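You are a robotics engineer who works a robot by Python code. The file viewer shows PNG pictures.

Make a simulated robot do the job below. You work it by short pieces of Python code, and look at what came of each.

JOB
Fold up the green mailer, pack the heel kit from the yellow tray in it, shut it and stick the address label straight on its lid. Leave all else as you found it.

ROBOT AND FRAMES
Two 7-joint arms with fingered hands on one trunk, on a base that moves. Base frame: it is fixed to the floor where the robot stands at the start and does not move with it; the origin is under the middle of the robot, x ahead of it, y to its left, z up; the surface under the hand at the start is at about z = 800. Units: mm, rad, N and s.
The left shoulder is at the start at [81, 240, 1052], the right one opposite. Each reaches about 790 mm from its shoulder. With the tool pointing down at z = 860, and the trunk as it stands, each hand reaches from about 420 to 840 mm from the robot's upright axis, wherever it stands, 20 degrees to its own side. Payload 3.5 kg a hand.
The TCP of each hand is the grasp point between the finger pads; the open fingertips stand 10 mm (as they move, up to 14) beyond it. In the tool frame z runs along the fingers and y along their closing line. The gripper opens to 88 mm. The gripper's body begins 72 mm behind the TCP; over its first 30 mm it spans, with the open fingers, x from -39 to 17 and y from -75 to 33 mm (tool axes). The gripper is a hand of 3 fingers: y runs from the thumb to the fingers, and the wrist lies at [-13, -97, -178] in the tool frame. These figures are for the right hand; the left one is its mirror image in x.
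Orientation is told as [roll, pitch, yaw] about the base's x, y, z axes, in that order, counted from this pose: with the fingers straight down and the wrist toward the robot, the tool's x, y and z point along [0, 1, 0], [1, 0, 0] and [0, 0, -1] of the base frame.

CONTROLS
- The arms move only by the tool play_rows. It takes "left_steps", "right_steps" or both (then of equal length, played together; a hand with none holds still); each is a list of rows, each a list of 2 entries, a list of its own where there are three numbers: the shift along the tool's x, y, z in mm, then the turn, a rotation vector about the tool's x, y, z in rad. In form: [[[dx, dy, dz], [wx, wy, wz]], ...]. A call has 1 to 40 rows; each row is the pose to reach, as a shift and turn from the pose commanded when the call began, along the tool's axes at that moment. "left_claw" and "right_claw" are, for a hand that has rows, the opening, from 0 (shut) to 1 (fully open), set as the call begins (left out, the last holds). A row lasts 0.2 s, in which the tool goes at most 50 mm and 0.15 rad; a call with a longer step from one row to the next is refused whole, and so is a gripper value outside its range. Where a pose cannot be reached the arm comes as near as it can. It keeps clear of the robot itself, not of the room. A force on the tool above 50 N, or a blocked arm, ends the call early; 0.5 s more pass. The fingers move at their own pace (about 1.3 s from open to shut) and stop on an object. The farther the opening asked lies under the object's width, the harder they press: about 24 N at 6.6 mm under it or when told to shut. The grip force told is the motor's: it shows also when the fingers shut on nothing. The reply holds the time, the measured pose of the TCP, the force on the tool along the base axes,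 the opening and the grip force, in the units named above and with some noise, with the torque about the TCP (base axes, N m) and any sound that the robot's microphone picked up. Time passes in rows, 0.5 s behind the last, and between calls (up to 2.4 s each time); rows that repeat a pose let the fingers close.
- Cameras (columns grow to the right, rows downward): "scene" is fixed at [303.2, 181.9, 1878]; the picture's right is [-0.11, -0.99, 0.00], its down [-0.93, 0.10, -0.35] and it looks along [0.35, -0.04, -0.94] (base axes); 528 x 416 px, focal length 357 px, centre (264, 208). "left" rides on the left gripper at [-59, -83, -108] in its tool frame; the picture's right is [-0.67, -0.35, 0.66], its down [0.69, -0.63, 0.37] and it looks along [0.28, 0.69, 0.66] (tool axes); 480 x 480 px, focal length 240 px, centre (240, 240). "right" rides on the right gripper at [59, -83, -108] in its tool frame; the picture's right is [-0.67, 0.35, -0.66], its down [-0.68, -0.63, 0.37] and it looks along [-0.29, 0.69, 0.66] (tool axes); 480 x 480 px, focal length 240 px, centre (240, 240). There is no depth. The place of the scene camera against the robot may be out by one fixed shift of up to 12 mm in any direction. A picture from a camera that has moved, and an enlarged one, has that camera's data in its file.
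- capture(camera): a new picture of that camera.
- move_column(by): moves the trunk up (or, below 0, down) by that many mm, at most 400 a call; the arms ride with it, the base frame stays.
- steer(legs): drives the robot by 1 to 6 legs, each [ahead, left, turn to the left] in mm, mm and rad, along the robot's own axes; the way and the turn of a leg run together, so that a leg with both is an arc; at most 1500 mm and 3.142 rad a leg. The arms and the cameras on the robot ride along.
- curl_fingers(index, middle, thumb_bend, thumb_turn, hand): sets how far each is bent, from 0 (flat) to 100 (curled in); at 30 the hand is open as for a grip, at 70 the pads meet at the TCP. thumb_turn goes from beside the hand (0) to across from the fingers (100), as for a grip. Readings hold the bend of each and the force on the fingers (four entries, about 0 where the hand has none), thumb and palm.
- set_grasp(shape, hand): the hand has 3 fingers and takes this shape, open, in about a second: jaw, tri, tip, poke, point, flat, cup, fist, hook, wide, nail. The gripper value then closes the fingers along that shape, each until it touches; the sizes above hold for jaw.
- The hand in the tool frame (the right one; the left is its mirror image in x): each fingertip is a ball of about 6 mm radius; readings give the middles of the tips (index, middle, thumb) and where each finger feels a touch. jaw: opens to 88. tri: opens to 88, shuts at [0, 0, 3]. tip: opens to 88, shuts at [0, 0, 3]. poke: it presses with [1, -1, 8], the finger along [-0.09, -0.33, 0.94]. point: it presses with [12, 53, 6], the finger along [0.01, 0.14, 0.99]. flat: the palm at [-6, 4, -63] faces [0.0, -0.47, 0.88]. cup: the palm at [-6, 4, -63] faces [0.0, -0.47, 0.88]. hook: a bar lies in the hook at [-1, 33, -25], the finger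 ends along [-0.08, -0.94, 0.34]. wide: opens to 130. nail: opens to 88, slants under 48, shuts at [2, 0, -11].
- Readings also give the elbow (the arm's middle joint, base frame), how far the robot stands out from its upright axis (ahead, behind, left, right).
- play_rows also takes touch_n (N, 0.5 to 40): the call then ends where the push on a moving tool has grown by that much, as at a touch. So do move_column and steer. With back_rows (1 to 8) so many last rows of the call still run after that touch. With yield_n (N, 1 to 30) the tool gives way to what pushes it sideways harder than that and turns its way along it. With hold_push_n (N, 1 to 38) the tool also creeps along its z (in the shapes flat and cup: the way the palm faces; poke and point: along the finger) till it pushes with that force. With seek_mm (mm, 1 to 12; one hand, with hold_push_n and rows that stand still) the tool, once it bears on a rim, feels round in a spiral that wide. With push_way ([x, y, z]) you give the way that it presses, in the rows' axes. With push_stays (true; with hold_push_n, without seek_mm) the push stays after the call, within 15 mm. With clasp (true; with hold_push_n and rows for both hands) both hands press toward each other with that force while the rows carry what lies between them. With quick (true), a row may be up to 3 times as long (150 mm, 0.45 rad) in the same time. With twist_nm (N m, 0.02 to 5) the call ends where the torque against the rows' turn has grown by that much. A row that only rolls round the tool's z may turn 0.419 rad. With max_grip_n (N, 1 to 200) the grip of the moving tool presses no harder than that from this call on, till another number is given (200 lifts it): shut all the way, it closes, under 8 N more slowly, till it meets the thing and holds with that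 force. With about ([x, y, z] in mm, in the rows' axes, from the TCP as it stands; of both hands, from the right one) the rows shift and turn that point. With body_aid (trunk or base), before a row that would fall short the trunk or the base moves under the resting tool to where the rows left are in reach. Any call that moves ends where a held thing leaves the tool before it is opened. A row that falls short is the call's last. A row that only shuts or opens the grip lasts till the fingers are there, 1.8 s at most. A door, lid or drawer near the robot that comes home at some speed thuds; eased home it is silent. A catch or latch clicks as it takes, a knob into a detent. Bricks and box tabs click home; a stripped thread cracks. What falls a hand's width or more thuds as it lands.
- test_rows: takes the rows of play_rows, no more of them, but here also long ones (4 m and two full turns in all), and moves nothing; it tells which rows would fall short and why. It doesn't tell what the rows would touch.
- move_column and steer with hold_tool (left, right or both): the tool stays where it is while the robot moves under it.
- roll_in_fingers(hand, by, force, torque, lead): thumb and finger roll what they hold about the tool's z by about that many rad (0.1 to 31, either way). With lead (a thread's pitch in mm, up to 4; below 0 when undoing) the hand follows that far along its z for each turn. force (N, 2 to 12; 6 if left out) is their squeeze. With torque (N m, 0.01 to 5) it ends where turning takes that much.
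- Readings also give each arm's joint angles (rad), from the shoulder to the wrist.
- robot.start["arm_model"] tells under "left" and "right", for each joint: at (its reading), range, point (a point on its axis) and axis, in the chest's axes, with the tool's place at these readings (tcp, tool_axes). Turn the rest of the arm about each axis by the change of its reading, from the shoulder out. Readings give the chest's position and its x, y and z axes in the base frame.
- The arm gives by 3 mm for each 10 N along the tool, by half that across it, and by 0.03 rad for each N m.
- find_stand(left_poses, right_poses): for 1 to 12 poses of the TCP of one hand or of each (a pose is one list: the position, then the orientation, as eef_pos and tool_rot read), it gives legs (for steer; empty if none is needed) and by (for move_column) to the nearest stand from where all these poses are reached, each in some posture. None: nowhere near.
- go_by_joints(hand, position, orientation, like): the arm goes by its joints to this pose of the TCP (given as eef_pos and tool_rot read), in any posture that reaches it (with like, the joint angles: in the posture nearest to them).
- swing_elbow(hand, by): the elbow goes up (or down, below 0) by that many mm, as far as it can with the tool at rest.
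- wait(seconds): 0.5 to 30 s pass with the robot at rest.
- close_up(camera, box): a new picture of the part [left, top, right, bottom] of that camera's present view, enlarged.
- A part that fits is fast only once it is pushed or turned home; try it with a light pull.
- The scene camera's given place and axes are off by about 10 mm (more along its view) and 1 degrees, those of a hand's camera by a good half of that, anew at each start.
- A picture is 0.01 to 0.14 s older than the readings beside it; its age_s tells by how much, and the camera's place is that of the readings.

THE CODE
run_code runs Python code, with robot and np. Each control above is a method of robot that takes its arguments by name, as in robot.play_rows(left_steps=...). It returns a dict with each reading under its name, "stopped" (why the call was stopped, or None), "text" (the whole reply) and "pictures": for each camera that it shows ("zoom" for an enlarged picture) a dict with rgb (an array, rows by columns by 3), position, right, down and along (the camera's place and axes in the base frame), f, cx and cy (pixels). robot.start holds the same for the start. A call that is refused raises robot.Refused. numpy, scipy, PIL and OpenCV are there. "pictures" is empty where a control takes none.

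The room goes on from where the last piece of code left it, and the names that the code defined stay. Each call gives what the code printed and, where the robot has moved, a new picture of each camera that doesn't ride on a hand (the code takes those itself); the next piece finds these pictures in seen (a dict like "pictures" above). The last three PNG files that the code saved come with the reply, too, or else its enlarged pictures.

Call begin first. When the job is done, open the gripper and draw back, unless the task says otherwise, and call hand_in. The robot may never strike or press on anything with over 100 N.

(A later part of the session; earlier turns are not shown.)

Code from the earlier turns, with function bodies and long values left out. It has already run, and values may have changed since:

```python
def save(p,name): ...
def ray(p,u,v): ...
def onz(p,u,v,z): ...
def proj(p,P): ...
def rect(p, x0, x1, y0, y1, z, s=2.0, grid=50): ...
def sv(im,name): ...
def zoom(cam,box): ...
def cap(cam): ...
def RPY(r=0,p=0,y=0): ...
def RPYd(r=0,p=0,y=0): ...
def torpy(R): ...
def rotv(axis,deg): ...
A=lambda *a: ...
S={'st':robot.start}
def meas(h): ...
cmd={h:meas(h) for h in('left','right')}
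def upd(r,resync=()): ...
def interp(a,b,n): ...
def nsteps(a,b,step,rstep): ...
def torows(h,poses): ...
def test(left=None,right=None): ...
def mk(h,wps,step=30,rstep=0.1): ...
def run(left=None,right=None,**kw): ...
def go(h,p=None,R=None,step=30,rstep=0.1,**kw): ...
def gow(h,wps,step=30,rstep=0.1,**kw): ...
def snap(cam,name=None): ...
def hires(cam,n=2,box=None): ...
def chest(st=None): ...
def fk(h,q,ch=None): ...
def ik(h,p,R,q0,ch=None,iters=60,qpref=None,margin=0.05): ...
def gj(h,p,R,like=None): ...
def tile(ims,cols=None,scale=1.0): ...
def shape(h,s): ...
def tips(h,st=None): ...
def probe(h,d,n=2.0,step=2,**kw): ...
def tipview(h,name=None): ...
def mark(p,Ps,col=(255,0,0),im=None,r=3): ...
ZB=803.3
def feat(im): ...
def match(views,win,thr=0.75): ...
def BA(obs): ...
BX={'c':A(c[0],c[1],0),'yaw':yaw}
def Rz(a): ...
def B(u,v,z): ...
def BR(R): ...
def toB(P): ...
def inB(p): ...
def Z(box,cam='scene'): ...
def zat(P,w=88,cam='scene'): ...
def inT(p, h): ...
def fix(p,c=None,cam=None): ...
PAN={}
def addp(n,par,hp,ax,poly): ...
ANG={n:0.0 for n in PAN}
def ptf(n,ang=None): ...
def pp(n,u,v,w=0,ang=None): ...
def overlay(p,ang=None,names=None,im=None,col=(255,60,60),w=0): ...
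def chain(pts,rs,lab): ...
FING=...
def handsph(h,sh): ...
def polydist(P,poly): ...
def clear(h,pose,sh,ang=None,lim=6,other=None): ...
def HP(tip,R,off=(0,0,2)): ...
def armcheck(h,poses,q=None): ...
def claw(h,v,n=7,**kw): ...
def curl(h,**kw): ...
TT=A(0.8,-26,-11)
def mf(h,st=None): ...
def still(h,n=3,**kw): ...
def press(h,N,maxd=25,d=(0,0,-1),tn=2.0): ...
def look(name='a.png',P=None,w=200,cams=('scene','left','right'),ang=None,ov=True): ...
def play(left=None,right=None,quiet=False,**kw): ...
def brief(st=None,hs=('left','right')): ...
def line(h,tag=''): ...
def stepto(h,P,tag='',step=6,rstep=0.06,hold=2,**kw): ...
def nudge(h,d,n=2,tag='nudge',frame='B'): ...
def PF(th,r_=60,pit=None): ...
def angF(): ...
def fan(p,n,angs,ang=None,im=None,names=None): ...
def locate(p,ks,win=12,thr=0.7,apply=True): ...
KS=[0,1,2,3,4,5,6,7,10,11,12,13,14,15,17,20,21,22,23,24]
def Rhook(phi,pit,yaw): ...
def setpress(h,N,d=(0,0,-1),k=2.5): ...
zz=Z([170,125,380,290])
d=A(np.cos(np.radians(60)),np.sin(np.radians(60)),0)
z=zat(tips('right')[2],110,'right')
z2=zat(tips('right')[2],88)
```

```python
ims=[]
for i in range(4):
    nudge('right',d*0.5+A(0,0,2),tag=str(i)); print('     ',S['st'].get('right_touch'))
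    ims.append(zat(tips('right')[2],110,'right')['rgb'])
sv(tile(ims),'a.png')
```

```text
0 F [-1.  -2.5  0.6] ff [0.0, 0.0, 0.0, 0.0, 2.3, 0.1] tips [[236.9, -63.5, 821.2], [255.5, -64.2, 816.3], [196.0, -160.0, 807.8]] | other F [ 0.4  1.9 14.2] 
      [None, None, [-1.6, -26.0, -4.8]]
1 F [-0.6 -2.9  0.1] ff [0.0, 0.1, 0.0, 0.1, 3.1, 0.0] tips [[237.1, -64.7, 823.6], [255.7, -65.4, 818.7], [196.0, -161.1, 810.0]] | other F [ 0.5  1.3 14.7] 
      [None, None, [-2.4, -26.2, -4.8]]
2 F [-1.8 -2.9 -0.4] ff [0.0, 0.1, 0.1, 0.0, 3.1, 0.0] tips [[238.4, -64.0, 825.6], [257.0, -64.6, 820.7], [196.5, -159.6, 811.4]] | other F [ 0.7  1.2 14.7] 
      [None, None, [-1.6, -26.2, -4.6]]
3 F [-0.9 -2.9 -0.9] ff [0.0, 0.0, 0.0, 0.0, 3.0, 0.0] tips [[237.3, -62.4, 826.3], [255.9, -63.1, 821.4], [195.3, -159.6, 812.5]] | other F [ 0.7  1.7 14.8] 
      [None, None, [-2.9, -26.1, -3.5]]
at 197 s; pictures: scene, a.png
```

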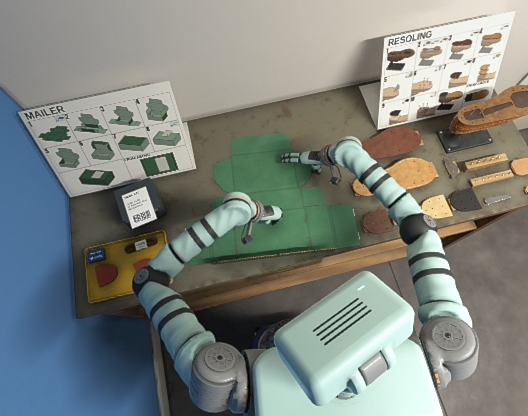

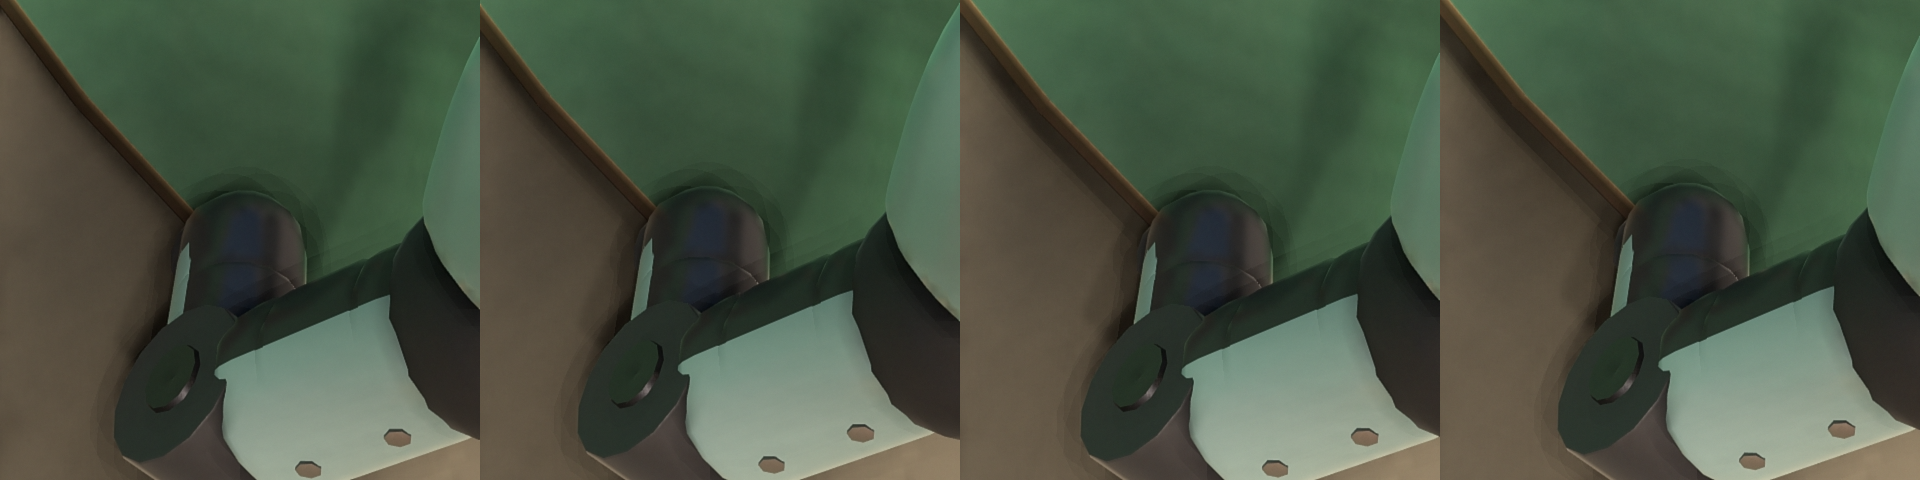

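```python
def turn(h,axis,deg,about,d=(0,0,0),tag='turn',step=4,rstep=0.05):
    p,R=cmd[h]; M=rotv(Rz(BX['yaw'])@np.array(axis,float),deg); c=p+R@np.array(about,float)
    n=max(2,int(np.ceil(max(abs(np.radians(deg))/rstep,np.linalg.norm(d)/step)))); rows=[]
    for t in np.arange(1,n+1)/n:
        Mt=rotv(Rz(BX['yaw'])@np.array(axis,float),deg*t); rows.append((c+Mt@(p-c)+t*(Rz(BX['yaw'])@np.array(d,float)),Mt@R))
    r=run(**{h:rows+[rows[-1]]*2},quiet=True); line(h,tag); print('     ',r.get(h+'_touch'),r[h+'_fingertips']); return r
ax=A(np.sin(np.radians(63)),-np.cos(np.radians(63)),0)
ims=[]
for i in range(3):
    turn('right',ax,10,(-2,-25,-5),d=A(-0.3,0.6,5),tag=str(i))
    ims.append(zat(tips('right')[2],140,'right')['rgb'])
print(np.degrees(torpy(meas('right')[1])))
sv(tile(ims),'a.png')
```

```text
0 F [-0.2 -0.5  0.1] ff [0.0, 0.0, 0.0, 0.1, 0.1, 0.0] tips [[236.3, -66.0, 849.2], [255.2, -66.0, 845.6], [196.9, -156.1, 817.3]] | other F [ 0.6  1.1 14.6] 
      None [[8.2, 76.0, -15.9], [-8.6, 83.6, -10.3], [1.2, -27.0, -10.3]]
1 F [ 0.2  0.4 -0.1] ff [0.1, 0.1, 0.0, 0.0, 0.1, 0.0] tips [[232.0, -73.0, 872.0], [251.1, -72.6, 870.0], [195.9, -156.8, 823.3]] | other F [ 0.6  0.9 14.9] 
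      None [[8.2, 76.0, -15.9], [-8.6, 83.6, -10.3], [1.2, -27.0, -10.3]]
2 F [-0.5 -0.1  0.5] ff [0.0, 0.1, 0.1, 0.0, 0.0, 0.0] tips [[226.0, -82.1, 890.0], [245.3, -81.4, 889.6], [194.3, -157.2, 826.4]] | other F [ 0.6  0.8 15.1] 
      None [[8.2, 76.0, -15.9], [-8.6, 83.6, -10.3], [1.2, -27.0, -10.3]]
[  0.52 -34.89  62.28]
at 201 s; pictures: scene, a.png
```

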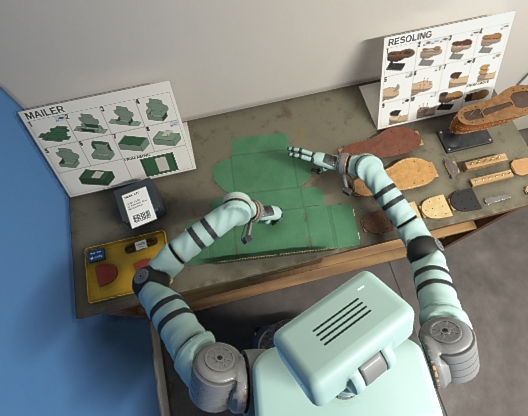

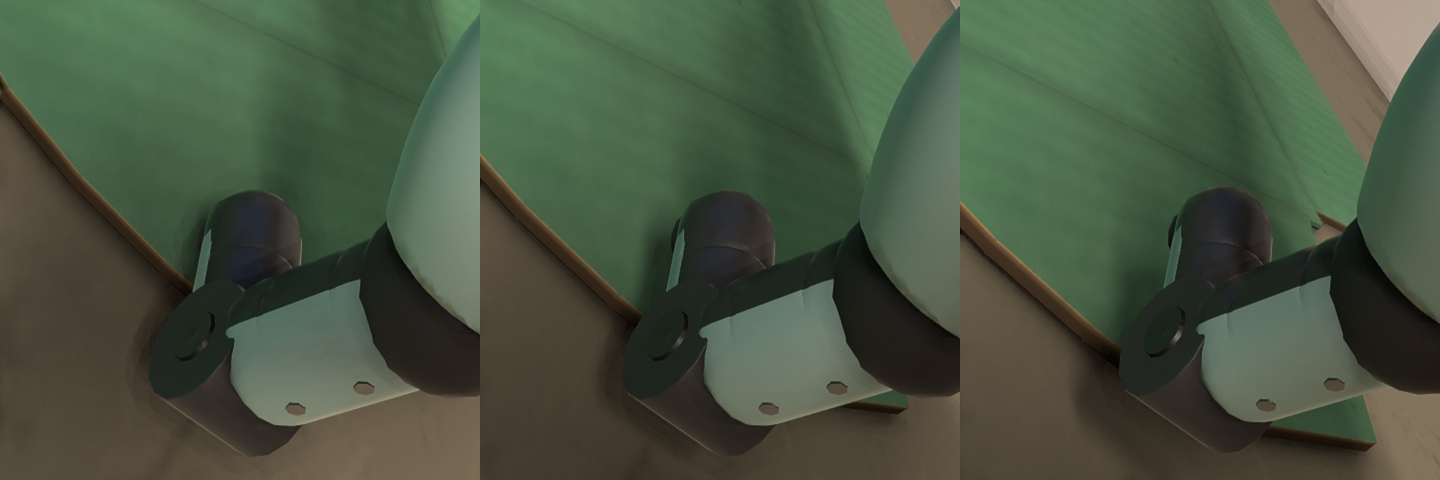

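```python
Rw=Rhook(0,-30,72)
go('right',*HP(B(185,-190,826),Rw,TT),step=10)
go('left',cmd['left'][0]+A(0,0,15),step=8)
go('left',cmd['left'][0]+A(-20,0,100))
Rg=BR(RPYd(0,0,0))
go('left',B(-75,0,915),Rg)
claw('left',0.4)
zz=Z([170,125,380,290]); locate(zz,KS,10); locate(zz,KS,4); print(BX)
pl=fix(hires('left',1)); pr=fix(hires('right',2))
sv(tile([fan(zz,'F',[80,85,90,95]),fan(pl,'F',[80,85,90,95])]),'a.png')
```

```text
r p [805.  -33.6 830.5] rpy [ -0.1 -30.3  72. ] F [ 0.2  0.8 -0.4] op 88.7 g 0.0 ff [0.0, 0.0, 0.0, 0.1, 0.0, 0.0] el [ 485. -281.  938.] 
  l p [645.8 124.8 820.4] rpy [  0.1  -0.1 -77.4] F [-0.4 -0.4  0.1] op 0.0 g 9.5 ff [0.1, 0.0, 0.0, 0.1, 0.0, 0.0] el [467. 457. 983.] 
  l p [624.7 126.5 919. ] rpy [  0.1  -0.1 -77.4] F [-0.3 -0.5  0.1] op 0.0 g 9.7 ff [0.0, 0.0, 0.0, 0.0, 0.1, 0.0] el [ 479.  473. 1042.] 
  l p [537.1 128.2 916.7] rpy [-0.1  0.2 -0.1] F [-0.4  0.3 -0.2] op 0.0 g 10.2 ff [0.1, 0.0, 0.1, 0.0, 0.0, 0.0] el [ 520.  413. 1122.] 
left claw 0.4 [[-5.1, 23.9, 3.8], [9.3, 22.7, 4.2], [-0.1, -25.0, 3.6]] [54.0, 54.0, 54.0, 100.0] 33.1 0.0
locate n 18 d [0.25 0.14] deg 0.53 res [0.2 0.2 5.2 0.3 0.2 0.4 0.2 0.1 0.3 0.2 0.2 0.2 0.2 0.2 0.6 0.2 0.3 0.3]
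locate n 17 d [ 0.   -0.06] deg 0.0 res [0.1 0.1 0.1 0.1 0.1 0.4 0.1 0.1 0.  0.1 0.1 0.1 0.1 0.5 0.  0.  0. ]
{'c': array([610.53, 129.21,   0.  ]), 'yaw': np.float64(0.009715280012678778)}
at 210 s; pictures: scene, a.png
```

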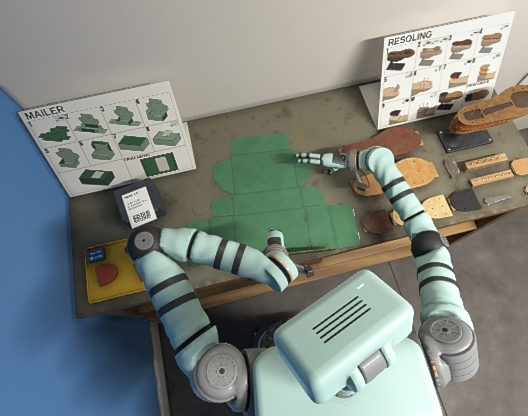

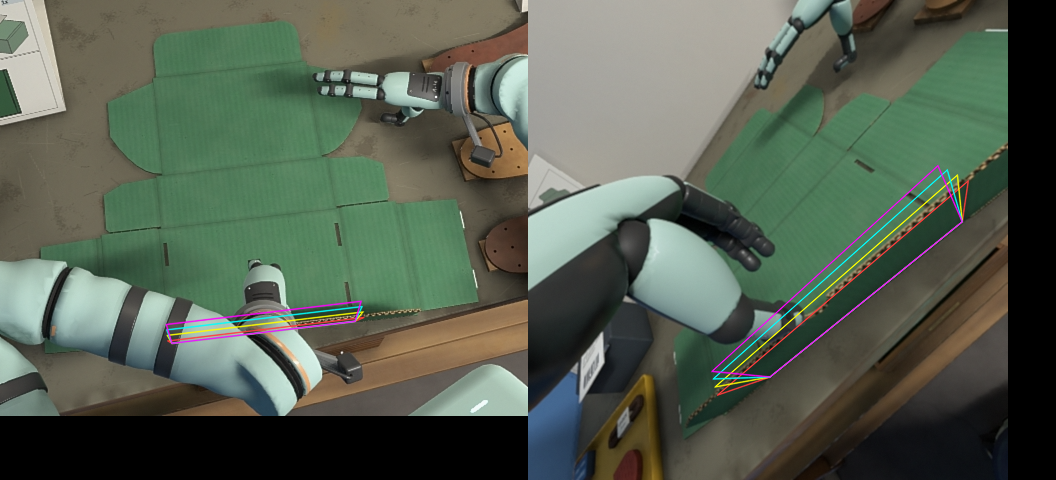

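```python
from scipy.ndimage import map_coordinates, gaussian_filter
def brown(p):
    im=np.asarray(p['rgb']).astype(np.float32)+4; return gaussian_filter((im[...,0]-im[...,1])/im.sum(-1),0.7)
def samp(img,p,P):
    uv=proj(p,P); ok=(uv[:,0]>1)&(uv[:,0]<img.shape[1]-2)&(uv[:,1]>1)&(uv[:,1]<img.shape[0]-2)&((P-p['position'])@p['along']>20)
    return map_coordinates(img,[uv[:,1]-.5,uv[:,0]-.5],order=1),ok
def edgefit(p,n,a,b,angs,key=None,ang=None,off=3.0,top=3):
    key=key or n; img=brown(p); t=np.linspace(0,1,60)[:,None]; L=A(*a,0)+(A(*b,0)-A(*a,0))*t; sc=[]
    for x in angs:
        R,tt=ptf(n,{**(ang or {}),key:x})
        s0_,o0=samp(img,p,L@R.T+tt); s1,o1=samp(img,p,(L+A(0,0,off))@R.T+tt); s2,o2=samp(img,p,(L-A(0,0,off))@R.T+tt)
        ok=o0&o1&o2; sc.append(np.clip((s0_-np.maximum(s1,s2))[ok],-0.02,0.1).sum()/60 if ok.sum()>8 else -1)
    sc=np.array(sc); i=sc.argmax(); return round(float(angs[i]),1),round(float(sc[i]),3)
def angFront(cam='left'):
    p=fix(hires(cam,2)) if cam!='scene' else zat(B(-74,0,870),110)
    return edgefit(p,'F',(-147.3,-110),(-147.3,110),np.arange(60,110,0.25))
print(S['st']['clock'],angFront(),angFront('scene'))
for i in range(2):
    upd(robot.wait(seconds=10)); print(S['st']['clock'],angFront(),angFront('scene'))
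sv(np.zeros((8,8,3),np.uint8),'a.png')
```

```text
210.0 (81.2, 0.081) (82.5, 0.036)
220.0 (81.2, 0.08) (82.5, 0.036)
230.0 (81.2, 0.08) (82.5, 0.036)
at 230 s; pictures: scene, a.png
```

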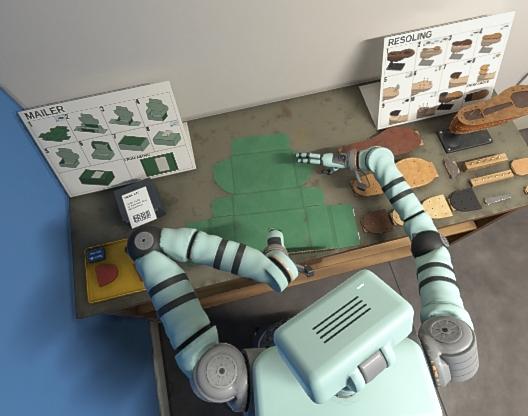

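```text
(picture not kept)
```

```python
ANG['F']=81.5
Rg=BR(RPYd(0,0,0))
go('left',B(-78,0,840),Rg,step=15)
claw('left',0.0,n=10,max_grip_n=12); line('left')
go('right',*HP(B(185,-182,815),Rhook(0,-30,72),TT),step=8)
p0=cmd['left'][0].copy()
for f in(0.5,1.0):
    stepto('left',(p0+Rz(BX['yaw'])@A(24*f*f,0,95*f),BR(RPYd(0,10*f,0))),str(f),step=8)
look(ov=False)
z=zat(tips('right')[2],200,'right'); sv(z['rgb'],'b.png')
```

```text
l p [532.4 128.3 839.2] rpy [-0.2 -0.2  0.7] F [0.1 0.3 0. ] op 33.1 g 0.0 ff [0.0, 0.0, 0.0, 0.0, 0.0, 0.1] el [ 519.  411. 1058.] 
left claw 0.0 [[-6.2, 0.5, 4.0], [9.8, 2.0, 2.9], [-1.6, -9.7, 2.2]] [70.0, 71.0, 68.0, 100.0] 0.1 11.6
 F [0.1 0.2 0.1] ff [8.0, 3.1, 0.0, 0.1, 11.1, 0.0] tips [[-77.8, -6.5, 835.5], [-76.4, 9.6, 836.6], [-88.0, -1.9, 837.3]] | other F [ 0.1  0.  -0. ] 
  r p [805.9 -24.3 816.9] rpy [ -0.2 -29.9  72.4] F [-0.4  0.2 -0.2] op 88.7 g 0.0 ff [0.0, 0.1, 0.0, 0.0, 0.1, 0.0] el [ 487. -270.  933.] 
0.5 F [ 0.1 -0.2 -0. ] ff [10.5, 2.2, 0.1, 0.0, 12.9, 0.0] tips [[-72.4, -4.9, 883.7], [-71.1, 10.7, 884.9], [-82.5, -0.4, 886.3]] | other F [-0.5 -0.2 -0.2] 
1.0 F [-0.5  0.5 -0.3] ff [8.9, 2.8, 0.1, 0.0, 11.7, 0.0] tips [[-52.6, -4.1, 930.1], [-52.7, 10.5, 930.6], [-64.3, -0.3, 933.1]] | other F [ 0.5  0.1 -0.2]
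at 239 s; pictures: scene, a.png, b.png
```

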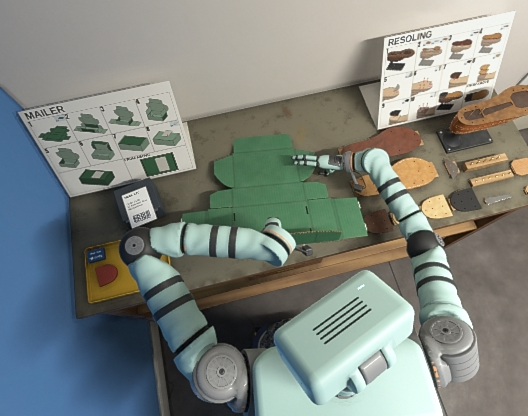

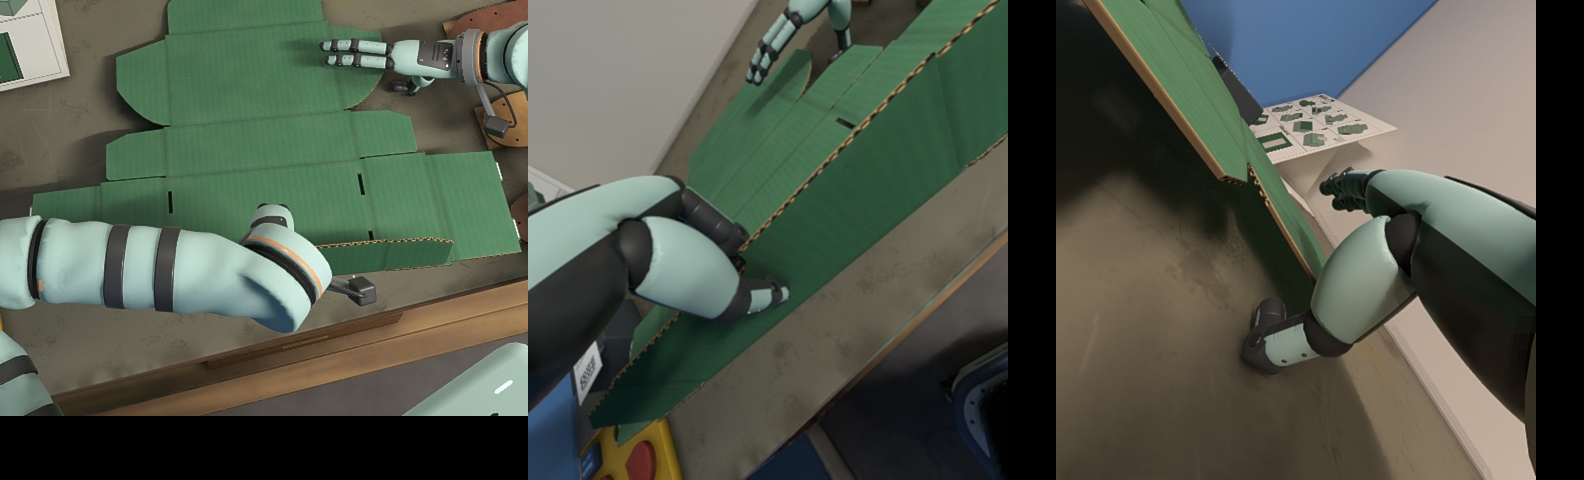

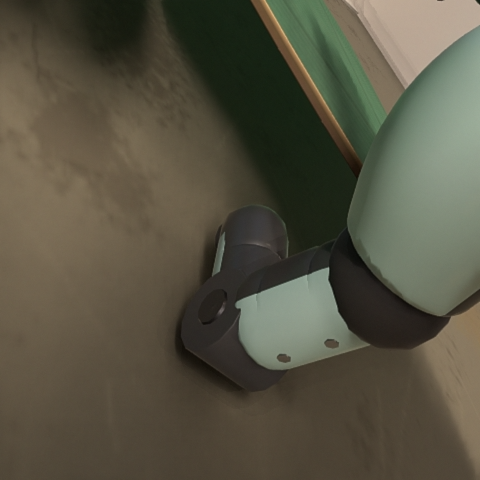

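```python
Rw=Rhook(0,-30,64)
stepto('right',HP(B(180,-160,814),Rw,TT),'a')
stepto('right',HP(B(187,-143,814),Rw,TT),'b')
for f in(0.6,0.3,0.0):
    stepto('left',(p0+Rz(BX['yaw'])@A(24*f*f,0,95*f),BR(RPYd(0,10*f,0))),str(f),step=8); line('right')
look(ang={'K':6,'lid':3,'dr':5})
z=zat(tips('right')[2],200,'right'); sv(z['rgb'],'b.png')
```

```text
a F [-0.1  0.2 -0.1] ff [0.0, 0.0, 0.1, 0.0, 0.1, 0.0] tips [[211.3, -78.8, 869.6], [230.5, -77.6, 868.5], [180.1, -159.7, 813.4]] | other F [-0.5  0.  -0.6] 
b F [-0.2  0.3  0. ] ff [0.0, 0.0, 0.0, 0.1, 0.0, 0.0] tips [[218.6, -63.5, 869.4], [237.8, -62.6, 868.4], [186.5, -144.1, 813.1]] | other F [ 0.   0.3 -0.6] 
0.6 F [ 0.1 -0.  -0.7] ff [8.4, 2.7, 0.1, 0.1, 11.0, 0.0] tips [[-68.1, -3.5, 894.1], [-67.6, 10.1, 893.7], [-78.5, 0.1, 895.7]] | other F [-0.   0.1 -0.3] 
 F [-0.   0.1 -0.3] ff [0.0, 0.0, 0.0, 0.0, 0.2, 0.0] tips [[218.3, -63.3, 869.2], [237.5, -62.4, 868.2], [186.2, -143.9, 812.9]] | other F [ 0.1  0.  -0.7] 
0.3 F [ 0.6  0.2 -0.6] ff [8.7, 2.4, 0.0, 0.0, 11.1, 0.0] tips [[-73.9, -6.0, 866.1], [-73.4, 7.6, 865.7], [-84.3, -2.4, 867.1]] | other F [ 0.  -0.4  0.1] 
 F [-0.  -0.4  0.1] ff [0.0, 0.1, 0.1, 0.1, 0.3, 0.1] tips [[218.6, -63.5, 869.2], [237.8, -62.6, 868.2], [186.5, -144.1, 812.9]] | other F [ 0.6  0.2 -0.6] 
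0.0 F [ 0.4 -0.5  0.4] ff [8.6, 3.0, 0.1, 0.0, 11.3, 0.0] tips [[-77.2, -4.4, 837.8], [-76.7, 9.2, 837.4], [-87.7, -0.9, 838.3]] | other F [-0.5  0.  -1.1] 
 F [-0.5  0.  -1.1] ff [0.0, 0.0, 0.0, 0.1, 0.5, 0.0] tips [[218.5, -63.7, 869.2], [237.8, -62.8, 868.2], [186.4, -144.2, 812.8]] | other F [ 0.4 -0.5  0.4]
at 246 s; pictures: scene, a.png, b.png
```

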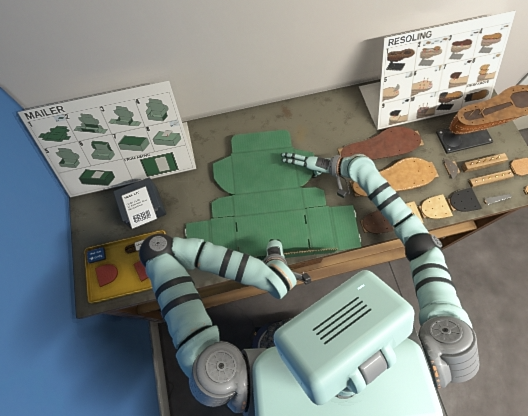

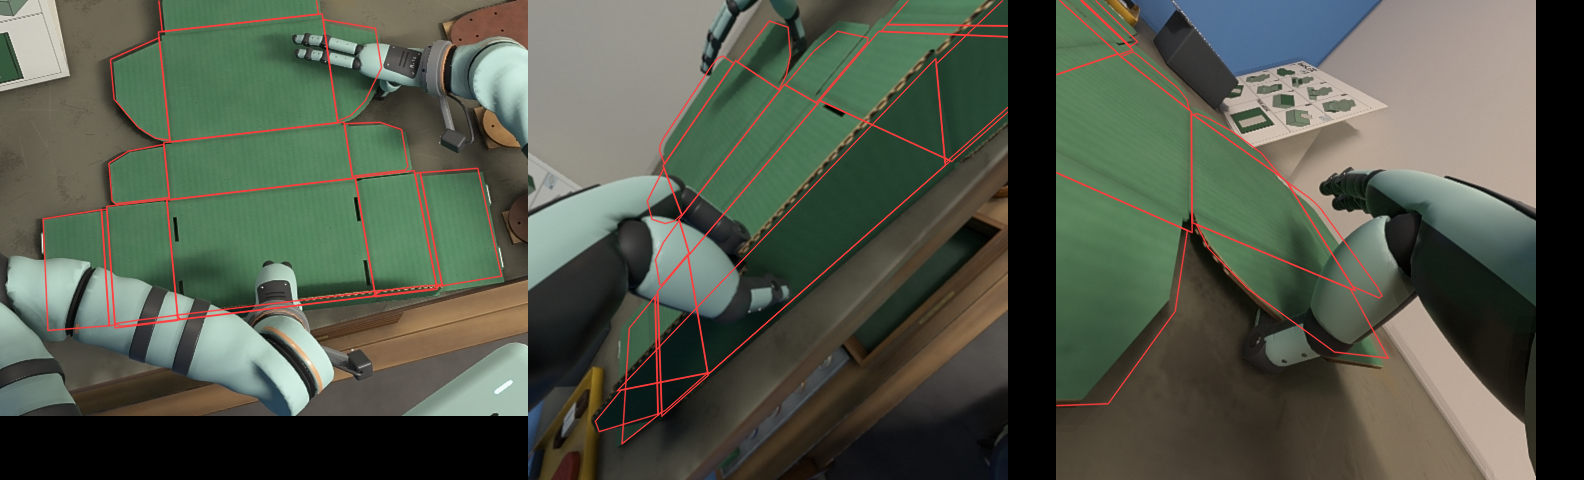

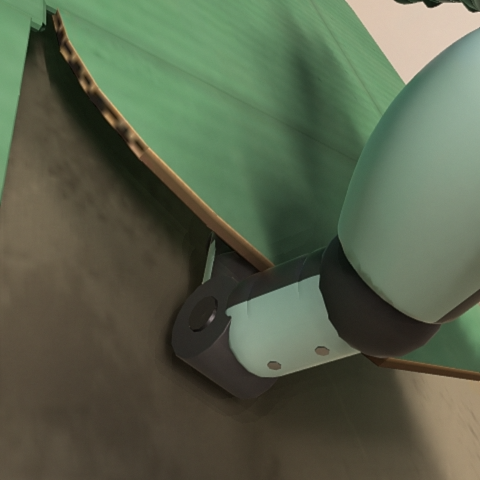

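```python
claw('left',0.4)
go('left',cmd['left'][0]+A(0,0,75),step=15)
holdL=HP(B(38,-15,ZB+6),BR(RPYd(0,0,-75)))
print(clear('left',holdL,'shut',{'K':85,'lid':8},lim=15,other=(meas('right'),'thook')))
go('left',holdL[0]+A(0,0,100),holdL[1],left_claw=0.0,max_grip_n=10)
go('left',holdL[0]+A(0,0,22),holdL[1],step=15)
press('left',15,maxd=30,tn=3.0); line('right')
zz=Z([170,125,380,290]); KB=[0,1,2,3,4,5,6,7,17,20]; locate(zz,KB,10); locate(zz,KB,4); print(BX)
look(ang={'K':6,'lid':3,'dr':5})
```

```text
left claw 0.4 [[-5.1, 23.9, 3.0], [9.0, 22.6, 2.9], [0.0, -24.1, 2.2]] [54.0, 55.0, 52.0, 100.0] 36.0 0.1
  l p [533.1 128.7 913.9] rpy [ 0.  -0.2  0.7] F [-0.1  0.1  0.1] op 36.0 g 0.0 ff [0.0, 0.0, 0.0, 0.1, 0.0, 0.1] el [ 520.  414. 1065.] 
['base:ix_tip -0.0', 'K:md 13.8', 'lid:wrist 2.5', 'T:wrist 9.7', 'dl:wrist 7.7', 'table:ix_tip 3.0']
  l p [647.5 113.5 912.8] rpy [ -0.3   0.1 -74.5] F [ 0.5 -0.2  0.7] op 0.0 g 10.1 ff [0.1, 0.0, 0.0, 0.0, 0.1, 0.0] el [480. 422. 962.] 
  l p [648.4 115.6 831.9] rpy [  0.3   0.3 -74.4] F [-0.2  0.2  0.6] op 0.0 g 10.2 ff [0.0, 0.0, 0.1, 0.1, 0.0, 0.1] el [451. 412. 910.] 
 touch tips [[32.9, -18.0, 808.5], [46.7, -13.5, 810.7], [37.5, -11.2, 810.3]]
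 pressed left [ 0.3 -0.5 13.8] [0.1, 0.0, 0.0, 0.0, 0.0, 0.0] [[33.7, -20.0, 809.0], [47.5, -15.4, 811.2], [38.8, -13.4, 810.6]]
 F [ 0.2  0.3 -1.5] ff [0.1, 0.0, 0.0, 0.0, 1.4, 0.0] tips [[218.2, -63.1, 867.3], [237.4, -62.1, 866.3], [186.2, -143.6, 810.9]] | other F [ 0.3 -0.5 13.8] 
locate n 6 d [-5.9  -0.55] deg -0.39 res [0.4 0.5 0.2 0.5 1.1 0.5]
locate n 6 d [-0.07  0.13] deg -0.0 res [0.1 0.4 0.2 0.8 0.9 0.2]
{'c': array([604.57, 128.73,   0.  ]), 'yaw': np.float64(0.0028262462334420614)}
at 265 s; pictures: scene, a.png
```

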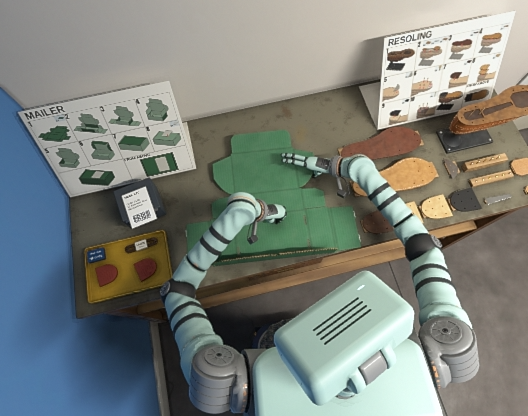

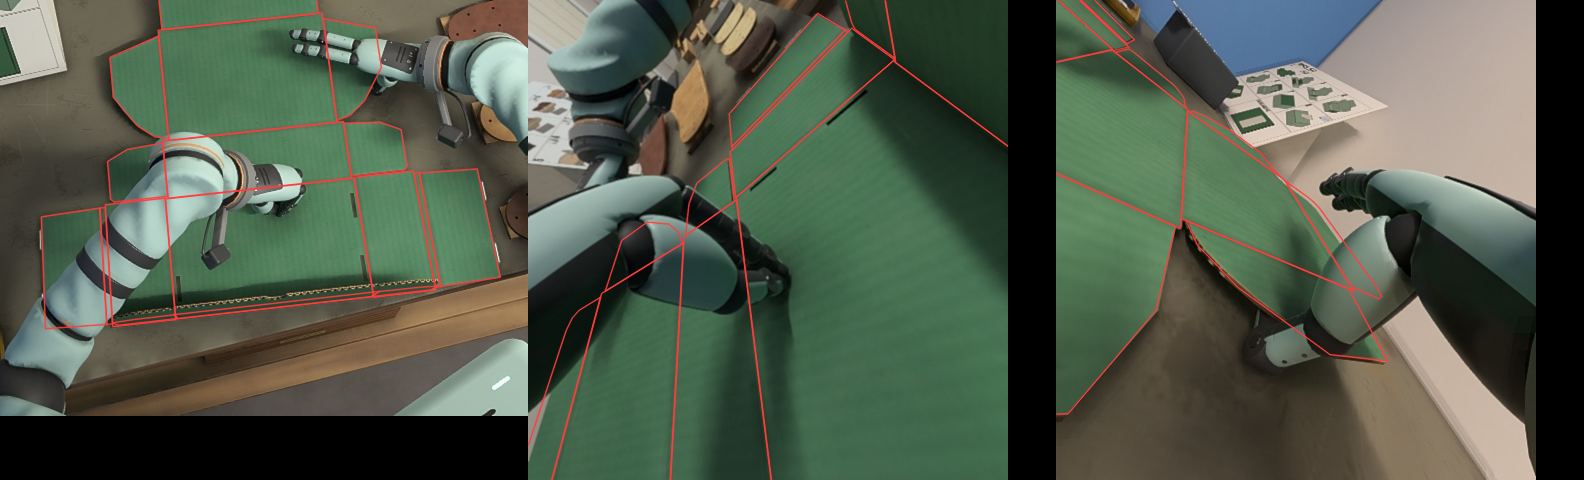

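```python
print(S['st'].get('left_touch'),S['st']['left_ft_torque'])
ANG['F']=92
def minclear(h,pose,sh,ang=None,skip=(),other=None,tipmargin=None):
    P,r,lab=handsph(h,sh); W=P@pose[1].T+pose[0]; out={}
    for n in PAN:
        R,t=ptf(n,ang); d=polydist((W-t)@R,PAN[n]['poly'])-r
        for l in set(lab):
            if (n,l) not in skip: out[(n,l)]=d[lab==l].min()
    return out
def Kang(th):
    f=np.clip(th/30,0,1); return {'K':th,'lid':11*f+1,'dr':16*f+2}
def PK(th,phi,pit,yaw,u=191,v=-142):
    return HP(pp('dr',u,v,-7.5,Kang(th)),Rhook(phi,pit,yaw),TT)
planK=[]
for th,phi,pit,yaw in[(6,0,-30,64),(12,6,-32,64),(20,15,-35,64),(30,27,-38,64),(45,40,-38,64),(60,50,-38,66),(75,58,-38,68),(85,62,-38,70)]:
    P=PK(th,phi,pit,yaw); planK.append((th,P))
    print(th,np.round(P[0]),clear('right',P,'thook',Kang(th),lim=12,other=(meas('left'),'shut')),clear('left',meas('left'),'shut',Kang(th))[1:])
armcheck('right',[p for t,p in planK])
print(test(right=[p for t,p in planK])['text'])
```

```text
None [-0.04, 0.11, 0.02]
6 [809.  12. 816.] ['dr:th_tip -0.3', 'table:th 2.1'] ['table:ix_tip 4.1']
12 [805.  11. 834.] ['dr:th_tip -0.2'] ['table:ix_tip 4.1']
20 [797.  11. 857.] ['dr:th_tip -0.1'] ['table:ix_tip 4.1']
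30 [780.  11. 883.] ['dr:th_tip -0.0'] ['table:ix_tip 4.1']
45 [756.  11. 906.] ['dr:th_tip -0.0'] ['table:ix_tip 4.1']
60 [727.  11. 922.] ['dr:th_tip 0.1'] ['table:ix_tip 4.1']
75 [696.  11. 929.] ['dr:th_tip 0.1'] ['table:ix_tip 4.1']
85 [674.  12. 930.] ['dr:th_tip 0.2'] ['lid:wrist -11.1', 'T:wrist -3.9', 'dl:wrist -3.6', 'table:ix_tip 4.1']
  q [ 1.04  0.49 -0.57  1.09  1.94 -0.89 -0.78] e 0.0 0.00 el [ 482. -266.  925.] wr [ 767. -104.  900.]
  q [ 0.98  0.51 -0.53  1.2   1.91 -0.82 -0.85] e 0.0 0.00 el [ 471. -277.  914.] wr [ 754. -107.  909.]
  q [ 0.89  0.51 -0.45  1.34  1.9  -0.75 -1.02] e 0.1 0.00 el [ 452. -285.  896.] wr [ 734. -111.  916.]
  q [ 0.78  0.47 -0.35  1.47  1.93 -0.72 -1.28] e 0.0 0.00 el [ 426. -284.  871.] wr [ 709. -114.  921.]
  q [ 0.68  0.43 -0.29  1.62  1.93 -0.71 -1.5 ] e 0.0 0.00 el [ 400. -282.  850.] wr [ 678. -114.  927.]
  q [ 0.6   0.41 -0.25  1.74  1.95 -0.74 -1.67] e 0.0 0.00 el [ 378. -281.  836.] wr [ 649. -115.  932.]
  q [ 0.52  0.39 -0.23  1.85  1.96 -0.78 -1.79] e 0.0 0.00 el [ 354. -282.  824.] wr [ 620. -116.  932.]
  q [ 0.46  0.39 -0.23  1.92  1.96 -0.8  -1.85] e 0.0 0.00 el [ 339. -286.  819.] wr [ 600. -117.  931.]
every row is in reach
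right fingertips at the last pose, as now bent (base frame): [[625.0, 62.0, 964.0], [634.0, 65.0, 982.0], [675.0, -14.0, 915.0]]
at 265 s; pictures: scene
```

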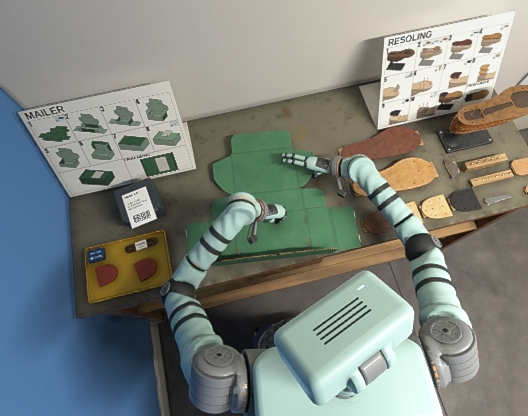

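```python
for th,P in planK[:4]:
    r=stepto('right',P,str(th),step=6,rstep=0.06); print('     ',r.get('right_touch'),r['right_elbow'])
    if np.linalg.norm(mf('right'))>10: break
look(ang=Kang(30))
```

```text
6 F [ 0.9  0.  -0.8] ff [0.0, 0.0, 0.0, 0.1, 1.3, 0.0] tips [[222.4, -63.1, 866.5], [241.7, -62.2, 865.5], [190.6, -144.0, 811.0]] | other F [ 0.4 -0.8 13.4] 
      [None, None, [0.5, -23.3, -16.1]] [479.0, -268.3, 923.3]
12 F [ 1.1 -0.2 -1.6] ff [0.0, 0.0, 0.1, 0.1, 1.9, 0.1] tips [[211.0, -64.9, 888.3], [230.2, -63.9, 889.7], [186.7, -144.0, 826.7]] | other F [-0.2 -0.6 13.8] 
      [None, None, [0.4, -24.8, -15.0]] [467.5, -278.2, 915.5]
20 F [ 0.9  0.3 -2.1] ff [0.1, 0.0, 0.0, 0.0, 2.4, 0.0] tips [[192.3, -66.1, 914.8], [210.9, -65.2, 919.8], [180.8, -143.1, 845.9]] | other F [ 0.2 -0.9 13.9] 
      [None, None, [2.2, -23.9, -13.8]] [450.7, -284.1, 895.7]
30 F [ 1.3 -0.2 -2.3] ff [0.0, 0.0, 0.0, 0.0, 2.7, 0.0] tips [[160.7, -70.5, 940.7], [177.7, -69.6, 949.7], [166.7, -145.7, 868.1]] | other F [-0.2 -0.8 13.5] 
      [None, None, [2.2, -24.0, -13.7]] [420.6, -284.4, 869.4]
at 270 s; pictures: scene, a.png
```

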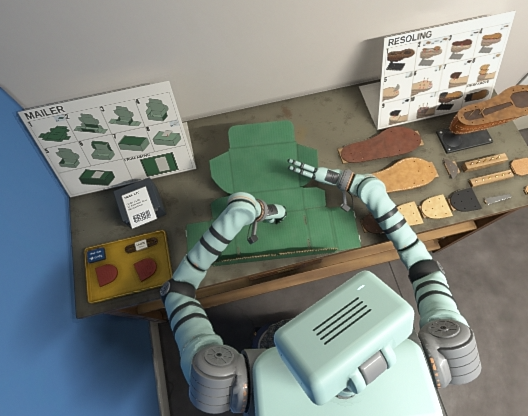

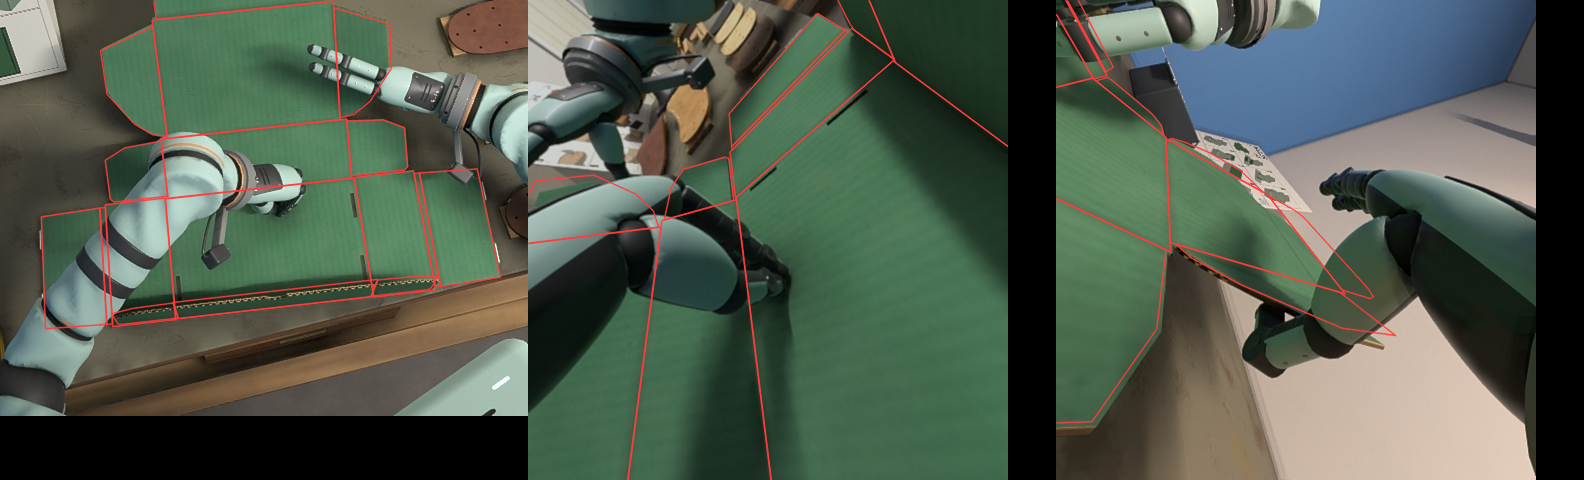

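```python
for th,phi,pit,yaw in[(30,27,-38,64),(45,40,-38,64),(60,50,-38,66),(75,58,-38,68)]:
    P=PK(th,phi,pit,yaw,u=192,v=-135)
    r=stepto('right',P,str(th),step=5,rstep=0.06); print('     ',r.get('right_touch'),r['right_elbow'])
    if np.linalg.norm(mf('right'))>10: break
look(ang=Kang(75))
```

```text
30 F [ 0.8 -3.5 -2.1] ff [0.1, 0.0, 0.0, 0.0, 3.2, 0.0] tips [[163.1, -66.6, 940.4], [180.1, -65.7, 949.4], [168.9, -142.2, 867.1]] | other F [-0.2  0.5 13.6] 
      [None, None, [1.1, -25.0, -13.3]] [426.7, -280.4, 866.4]
45 F [ 2.  -1.4 -2.3] ff [0.0, 0.0, 0.1, 0.0, 3.0, 0.0] tips [[125.9, -64.4, 960.4], [140.5, -63.4, 973.0], [148.0, -140.2, 890.5]] | other F [-0.2 -0.6 13.4] 
      [None, None, [0.6, -25.2, -12.5]] [398.4, -274.4, 848.7]
60 F [ 1.7 -1.5 -1.7] ff [0.0, 0.0, 0.0, 0.1, 2.4, 0.0] tips [[88.0, -63.3, 968.1], [100.1, -61.7, 983.0], [123.7, -139.7, 904.8]] | other F [-0.1 -0.4 13.6] 
      [None, None, [1.9, -24.8, -11.8]] [378.2, -273.5, 833.5]
75 F [ 1.7 -0.9 -1.5] ff [0.0, 0.0, 0.0, 0.0, 2.4, 0.1] tips [[49.5, -61.2, 969.8], [59.4, -58.8, 986.1], [95.0, -138.4, 914.4]] | other F [ 0.1 -0.5 13.2] 
      [None, None, [2.8, -24.2, -12.3]] [356.0, -273.0, 823.2]
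at 277 s; pictures: scene, a.png
```

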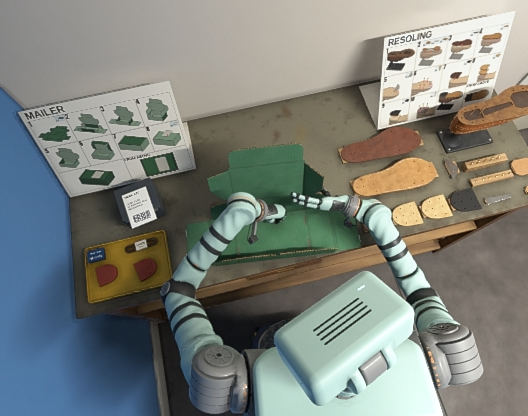

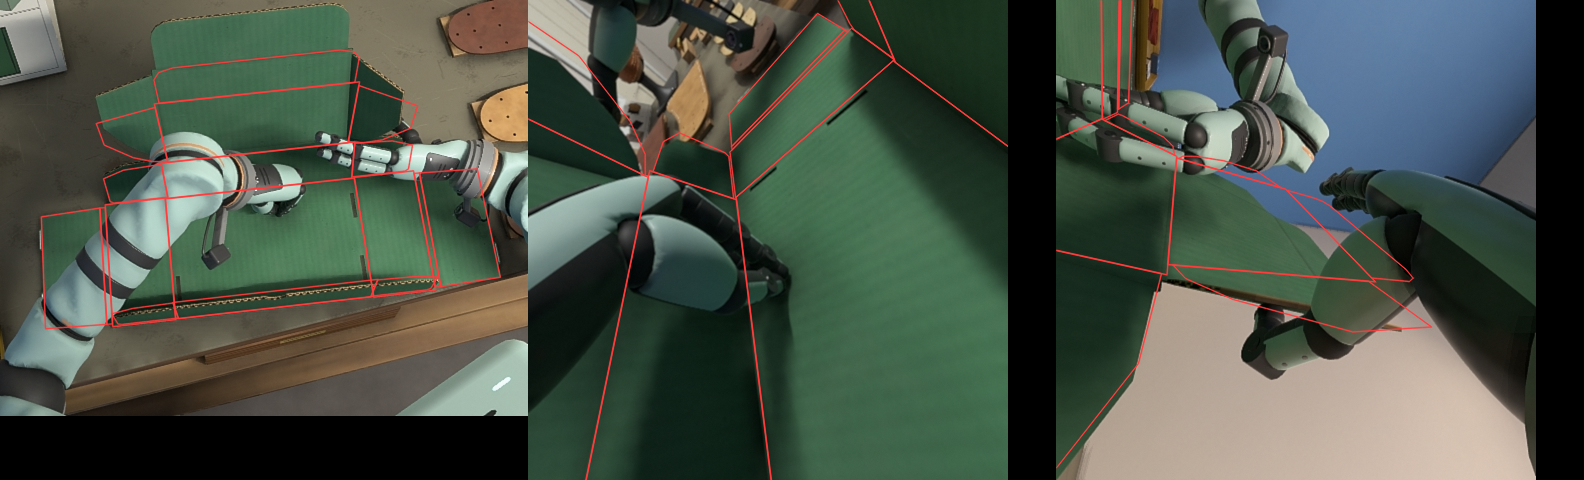

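```python
for th,phi,pit,yaw,v in[(60,50,-38,66,-138),(45,40,-38,64,-141),(32,27,-38,64,-145),(22,20,-38,64,-150)]:
    P=PK(th,phi,pit,yaw,u=192,v=v)
    r=stepto('right',P,str(th),step=6,rstep=0.07); print('     ',r.get('right_touch'),r['right_elbow'])
    if max(r['right_finger forces'])<0.25: break
look(ang={'K':40,'lid':0,'dr':0})
```

```text
60 F [ 0.9 -0.3 -1.5] ff [0.1, 0.1, 0.1, 0.0, 1.1, 0.0] tips [[84.5, -65.2, 969.6], [96.6, -63.5, 984.6], [119.8, -140.6, 906.9]] | other F [-0.1 -0.4 13.6] 
      [None, None, [1.9, -22.6, -13.0]] [375.8, -277.2, 833.4]
45 F [ 0.4 -0.1 -0.4] ff [0.1, 0.0, 0.1, 0.0, 0.6, 0.1] tips [[123.6, -69.5, 961.0], [138.1, -68.4, 973.6], [145.8, -143.6, 892.1]] | other F [ 0.3 -0.7 12.7] 
      [None, None, [1.2, -22.2, -13.5]] [397.2, -278.4, 848.2]
32 F [-0.  -0.3 -0.4] ff [0.1, 0.0, 0.0, 0.0, 0.1, 0.1] tips [[157.1, -74.4, 947.4], [174.0, -73.4, 956.5], [162.7, -146.7, 874.2]] | other F [ 0.3 -0.4 13.4] 
      None [420.3, -287.4, 867.9]
at 282 s; pictures: scene, a.png
```

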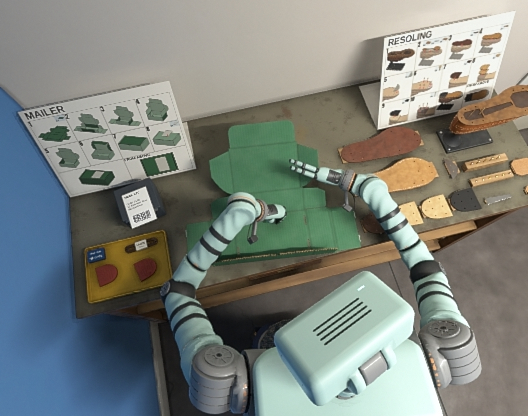

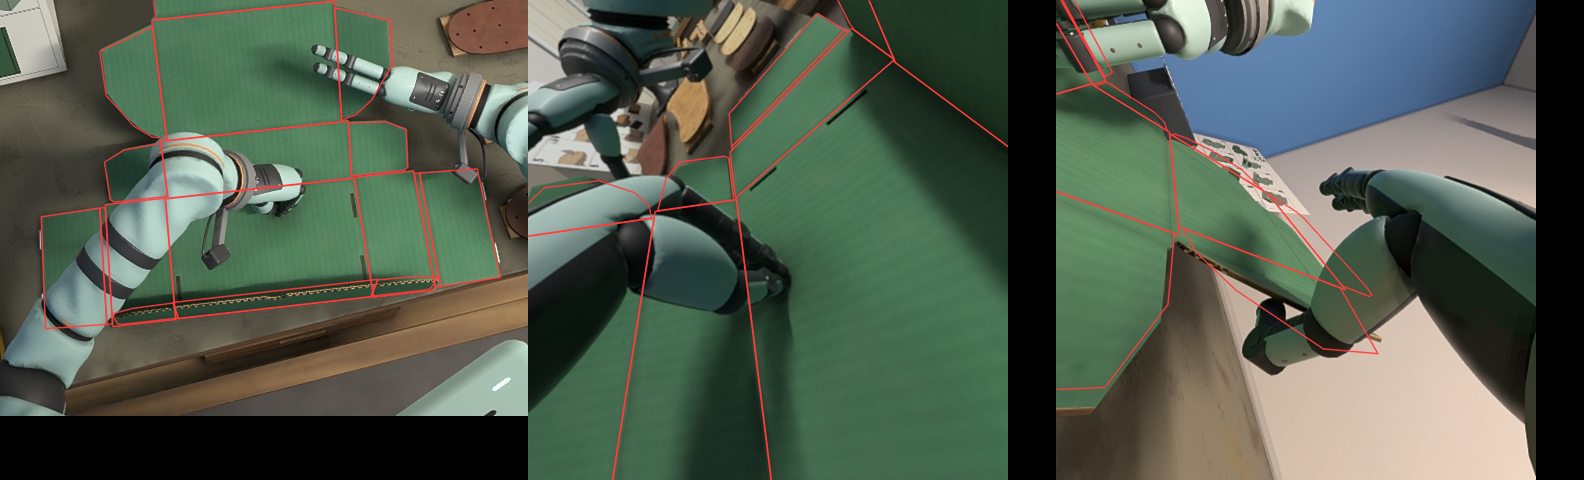

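```python
ANG.update(K=38,dr=10)
nudge('right',[3,-50,-3]); 
go('right',cmd['right'][0]+A(-30,-50,40))
FING['pad']=([(12,28,-68),(9,26,-31),(6,22,-10),(5,19,3)],[(-10,28,-70),(-10,38,-27),(-10,28,-5),(-9.5,19,3.5)],FING['open'][2])
PADT=A(-2,19,3)
def Rside(h,th,tilt=0,turn_=0):
    s=1 if h=='right' else -1
    # fingers along +v (right) / -v (left); tool y = (sin th,0,-cos th); tilt: fingers point toward the hinge
    y=A(np.sin(np.radians(th)),0,-np.cos(np.radians(th))); z=A(0,s,0); x=np.cross(y,z)
    R=np.stack([x,y,z],1)
    return BR(R@rotv((0,1,0),-s*tilt)@rotv((1,0,0),turn_))
hold2=HP(B(-30,5,ZB+6),BR(RPYd(0,-8,-50)))
planK=[]
for th,thh,tilt,tn in[(30,55,10,5),(38,55,10,5),(55,65,10,5),(72,75,15,5),(90,85,20,5),(110,92,20,5),(128,98,20,5)]:
    ang={'K':max(th,38),'lid':3 if th>60 else 0}
    P=HP(pp('lid',172,-106,-9,{'K':th,'lid':3 if th>60 else 0}),Rside('right',thh,tilt,tn),PADT); planK.append((th,P))
    print(th,np.round(P[0]),clear('right',P,'pad',ang,lim=10,other=(hold2,'shut')),clear('left',hold2,'shut',ang,lim=15)[1:])
armcheck('right',[p for t,p in planK]); armcheck('left',[hold2])
print(test(right=[(planK[0][1][0]+A(0,-90,20),planK[0][1][1])]+[p for t,p in planK])['text'])
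```

```text
nudge F [ 0.2 -0.1 -0.2] ff [0.1, 0.1, 0.0, 0.1, 0.0, 0.0] tips [[161.6, -123.1, 943.5], [178.6, -122.0, 952.6], [167.4, -195.5, 870.4]] | other F [ 0.  -0.7 13.4] 
  r p [750.6 -92.5 924.8] rpy [-35.7 -45.1  88. ] F [ 0.   0.5 -0.3] op 88.7 g 0.0 ff [0.1, 0.0, 0.1, 0.1, 0.0, 0.0] el [ 386. -357.  889.] 
30 [755.  19. 856.] [] ['F:th 0.9', 'table:ix_tip 2.9']
38 [748.  19. 868.] ['lid:ix_tip -0.5', 'dr:ix_tip -0.5'] ['F:th 0.9', 'table:ix_tip 2.9']
55 [727.  19. 887.] ['lid:ix_tip 0.3', 'dr:ix_tip 0.3'] ['F:th 0.9', 'table:ix_tip 2.9']
72 [700.  19. 901.] ['lid:ix_tip 1.5', 'dr:ix_tip 1.6'] ['F:th 0.9', 'table:ix_tip 2.9']
90 [668.  19. 905.] ['lid:md_tip 1.2', 'dr:md_tip 0.9'] ['F:th 0.9', 'table:ix_tip 2.9']
110 [634.  19. 900.] ['lid:md_tip -0.1', 'dr:th -5.1'] ['F:th 0.9', 'table:ix_tip 2.9']
128 [606.  19. 885.] ['lid:md_tip -1.2', 'dr:th -11.8'] ['F:th 0.9', 'lid:wrist -17.2', 'T:wrist -24.8', 'dl:wrist -12.4', 'table:ix_tip 2.9']
  q [ 1.1   0.79 -1.    1.37  2.22 -0.6   1.17] e 0.1 0.00 el [ 474. -336.  968.] wr [ 719. -120.  895.]
  q [ 1.12  0.83 -1.02  1.43  2.2  -0.57  1.22] e 0.0 0.00 el [ 473. -344.  978.] wr [ 713. -120.  907.]
  q [ 1.08  0.91 -1.03  1.61  2.04 -0.39  1.18] e 0.1 0.00 el [ 460. -366.  983.] wr [ 685. -120.  920.]
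  q [ 1.19  1.04 -1.21  1.79  1.7  -0.18  1.34] e 0.0 0.00 el [ 460. -384. 1024.] wr [ 656. -119.  937.]
  q [ 0.99  1.02 -0.97  1.95  1.1  -0.35  1.74] e 0.1 0.00 el [ 432. -397.  987.] wr [ 620. -116.  945.]
  q [ 0.79  0.99 -0.83  2.08  0.82 -0.4   1.81] e 0.0 0.00 el [ 399. -403.  949.] wr [ 581. -116.  933.]
  q [ 0.62  0.94 -0.76  2.15  0.63 -0.38  1.77] e 0.1 0.00 el [ 365. -403.  917.] wr [ 550. -116.  913.]
  q [ 0.52  0.65 -0.48  2.27  1.16 -1.53  0.58] e 0.1 0.00 el [351. 445. 855.] wr [531. 205. 935.]
every row is in reach
right fingertips at the last pose, as now bent (base frame): [[680.0, 14.0, 907.0], [690.0, 13.0, 889.0], [579.0, 7.0, 887.0]]
at 285 s; pictures: scene
```

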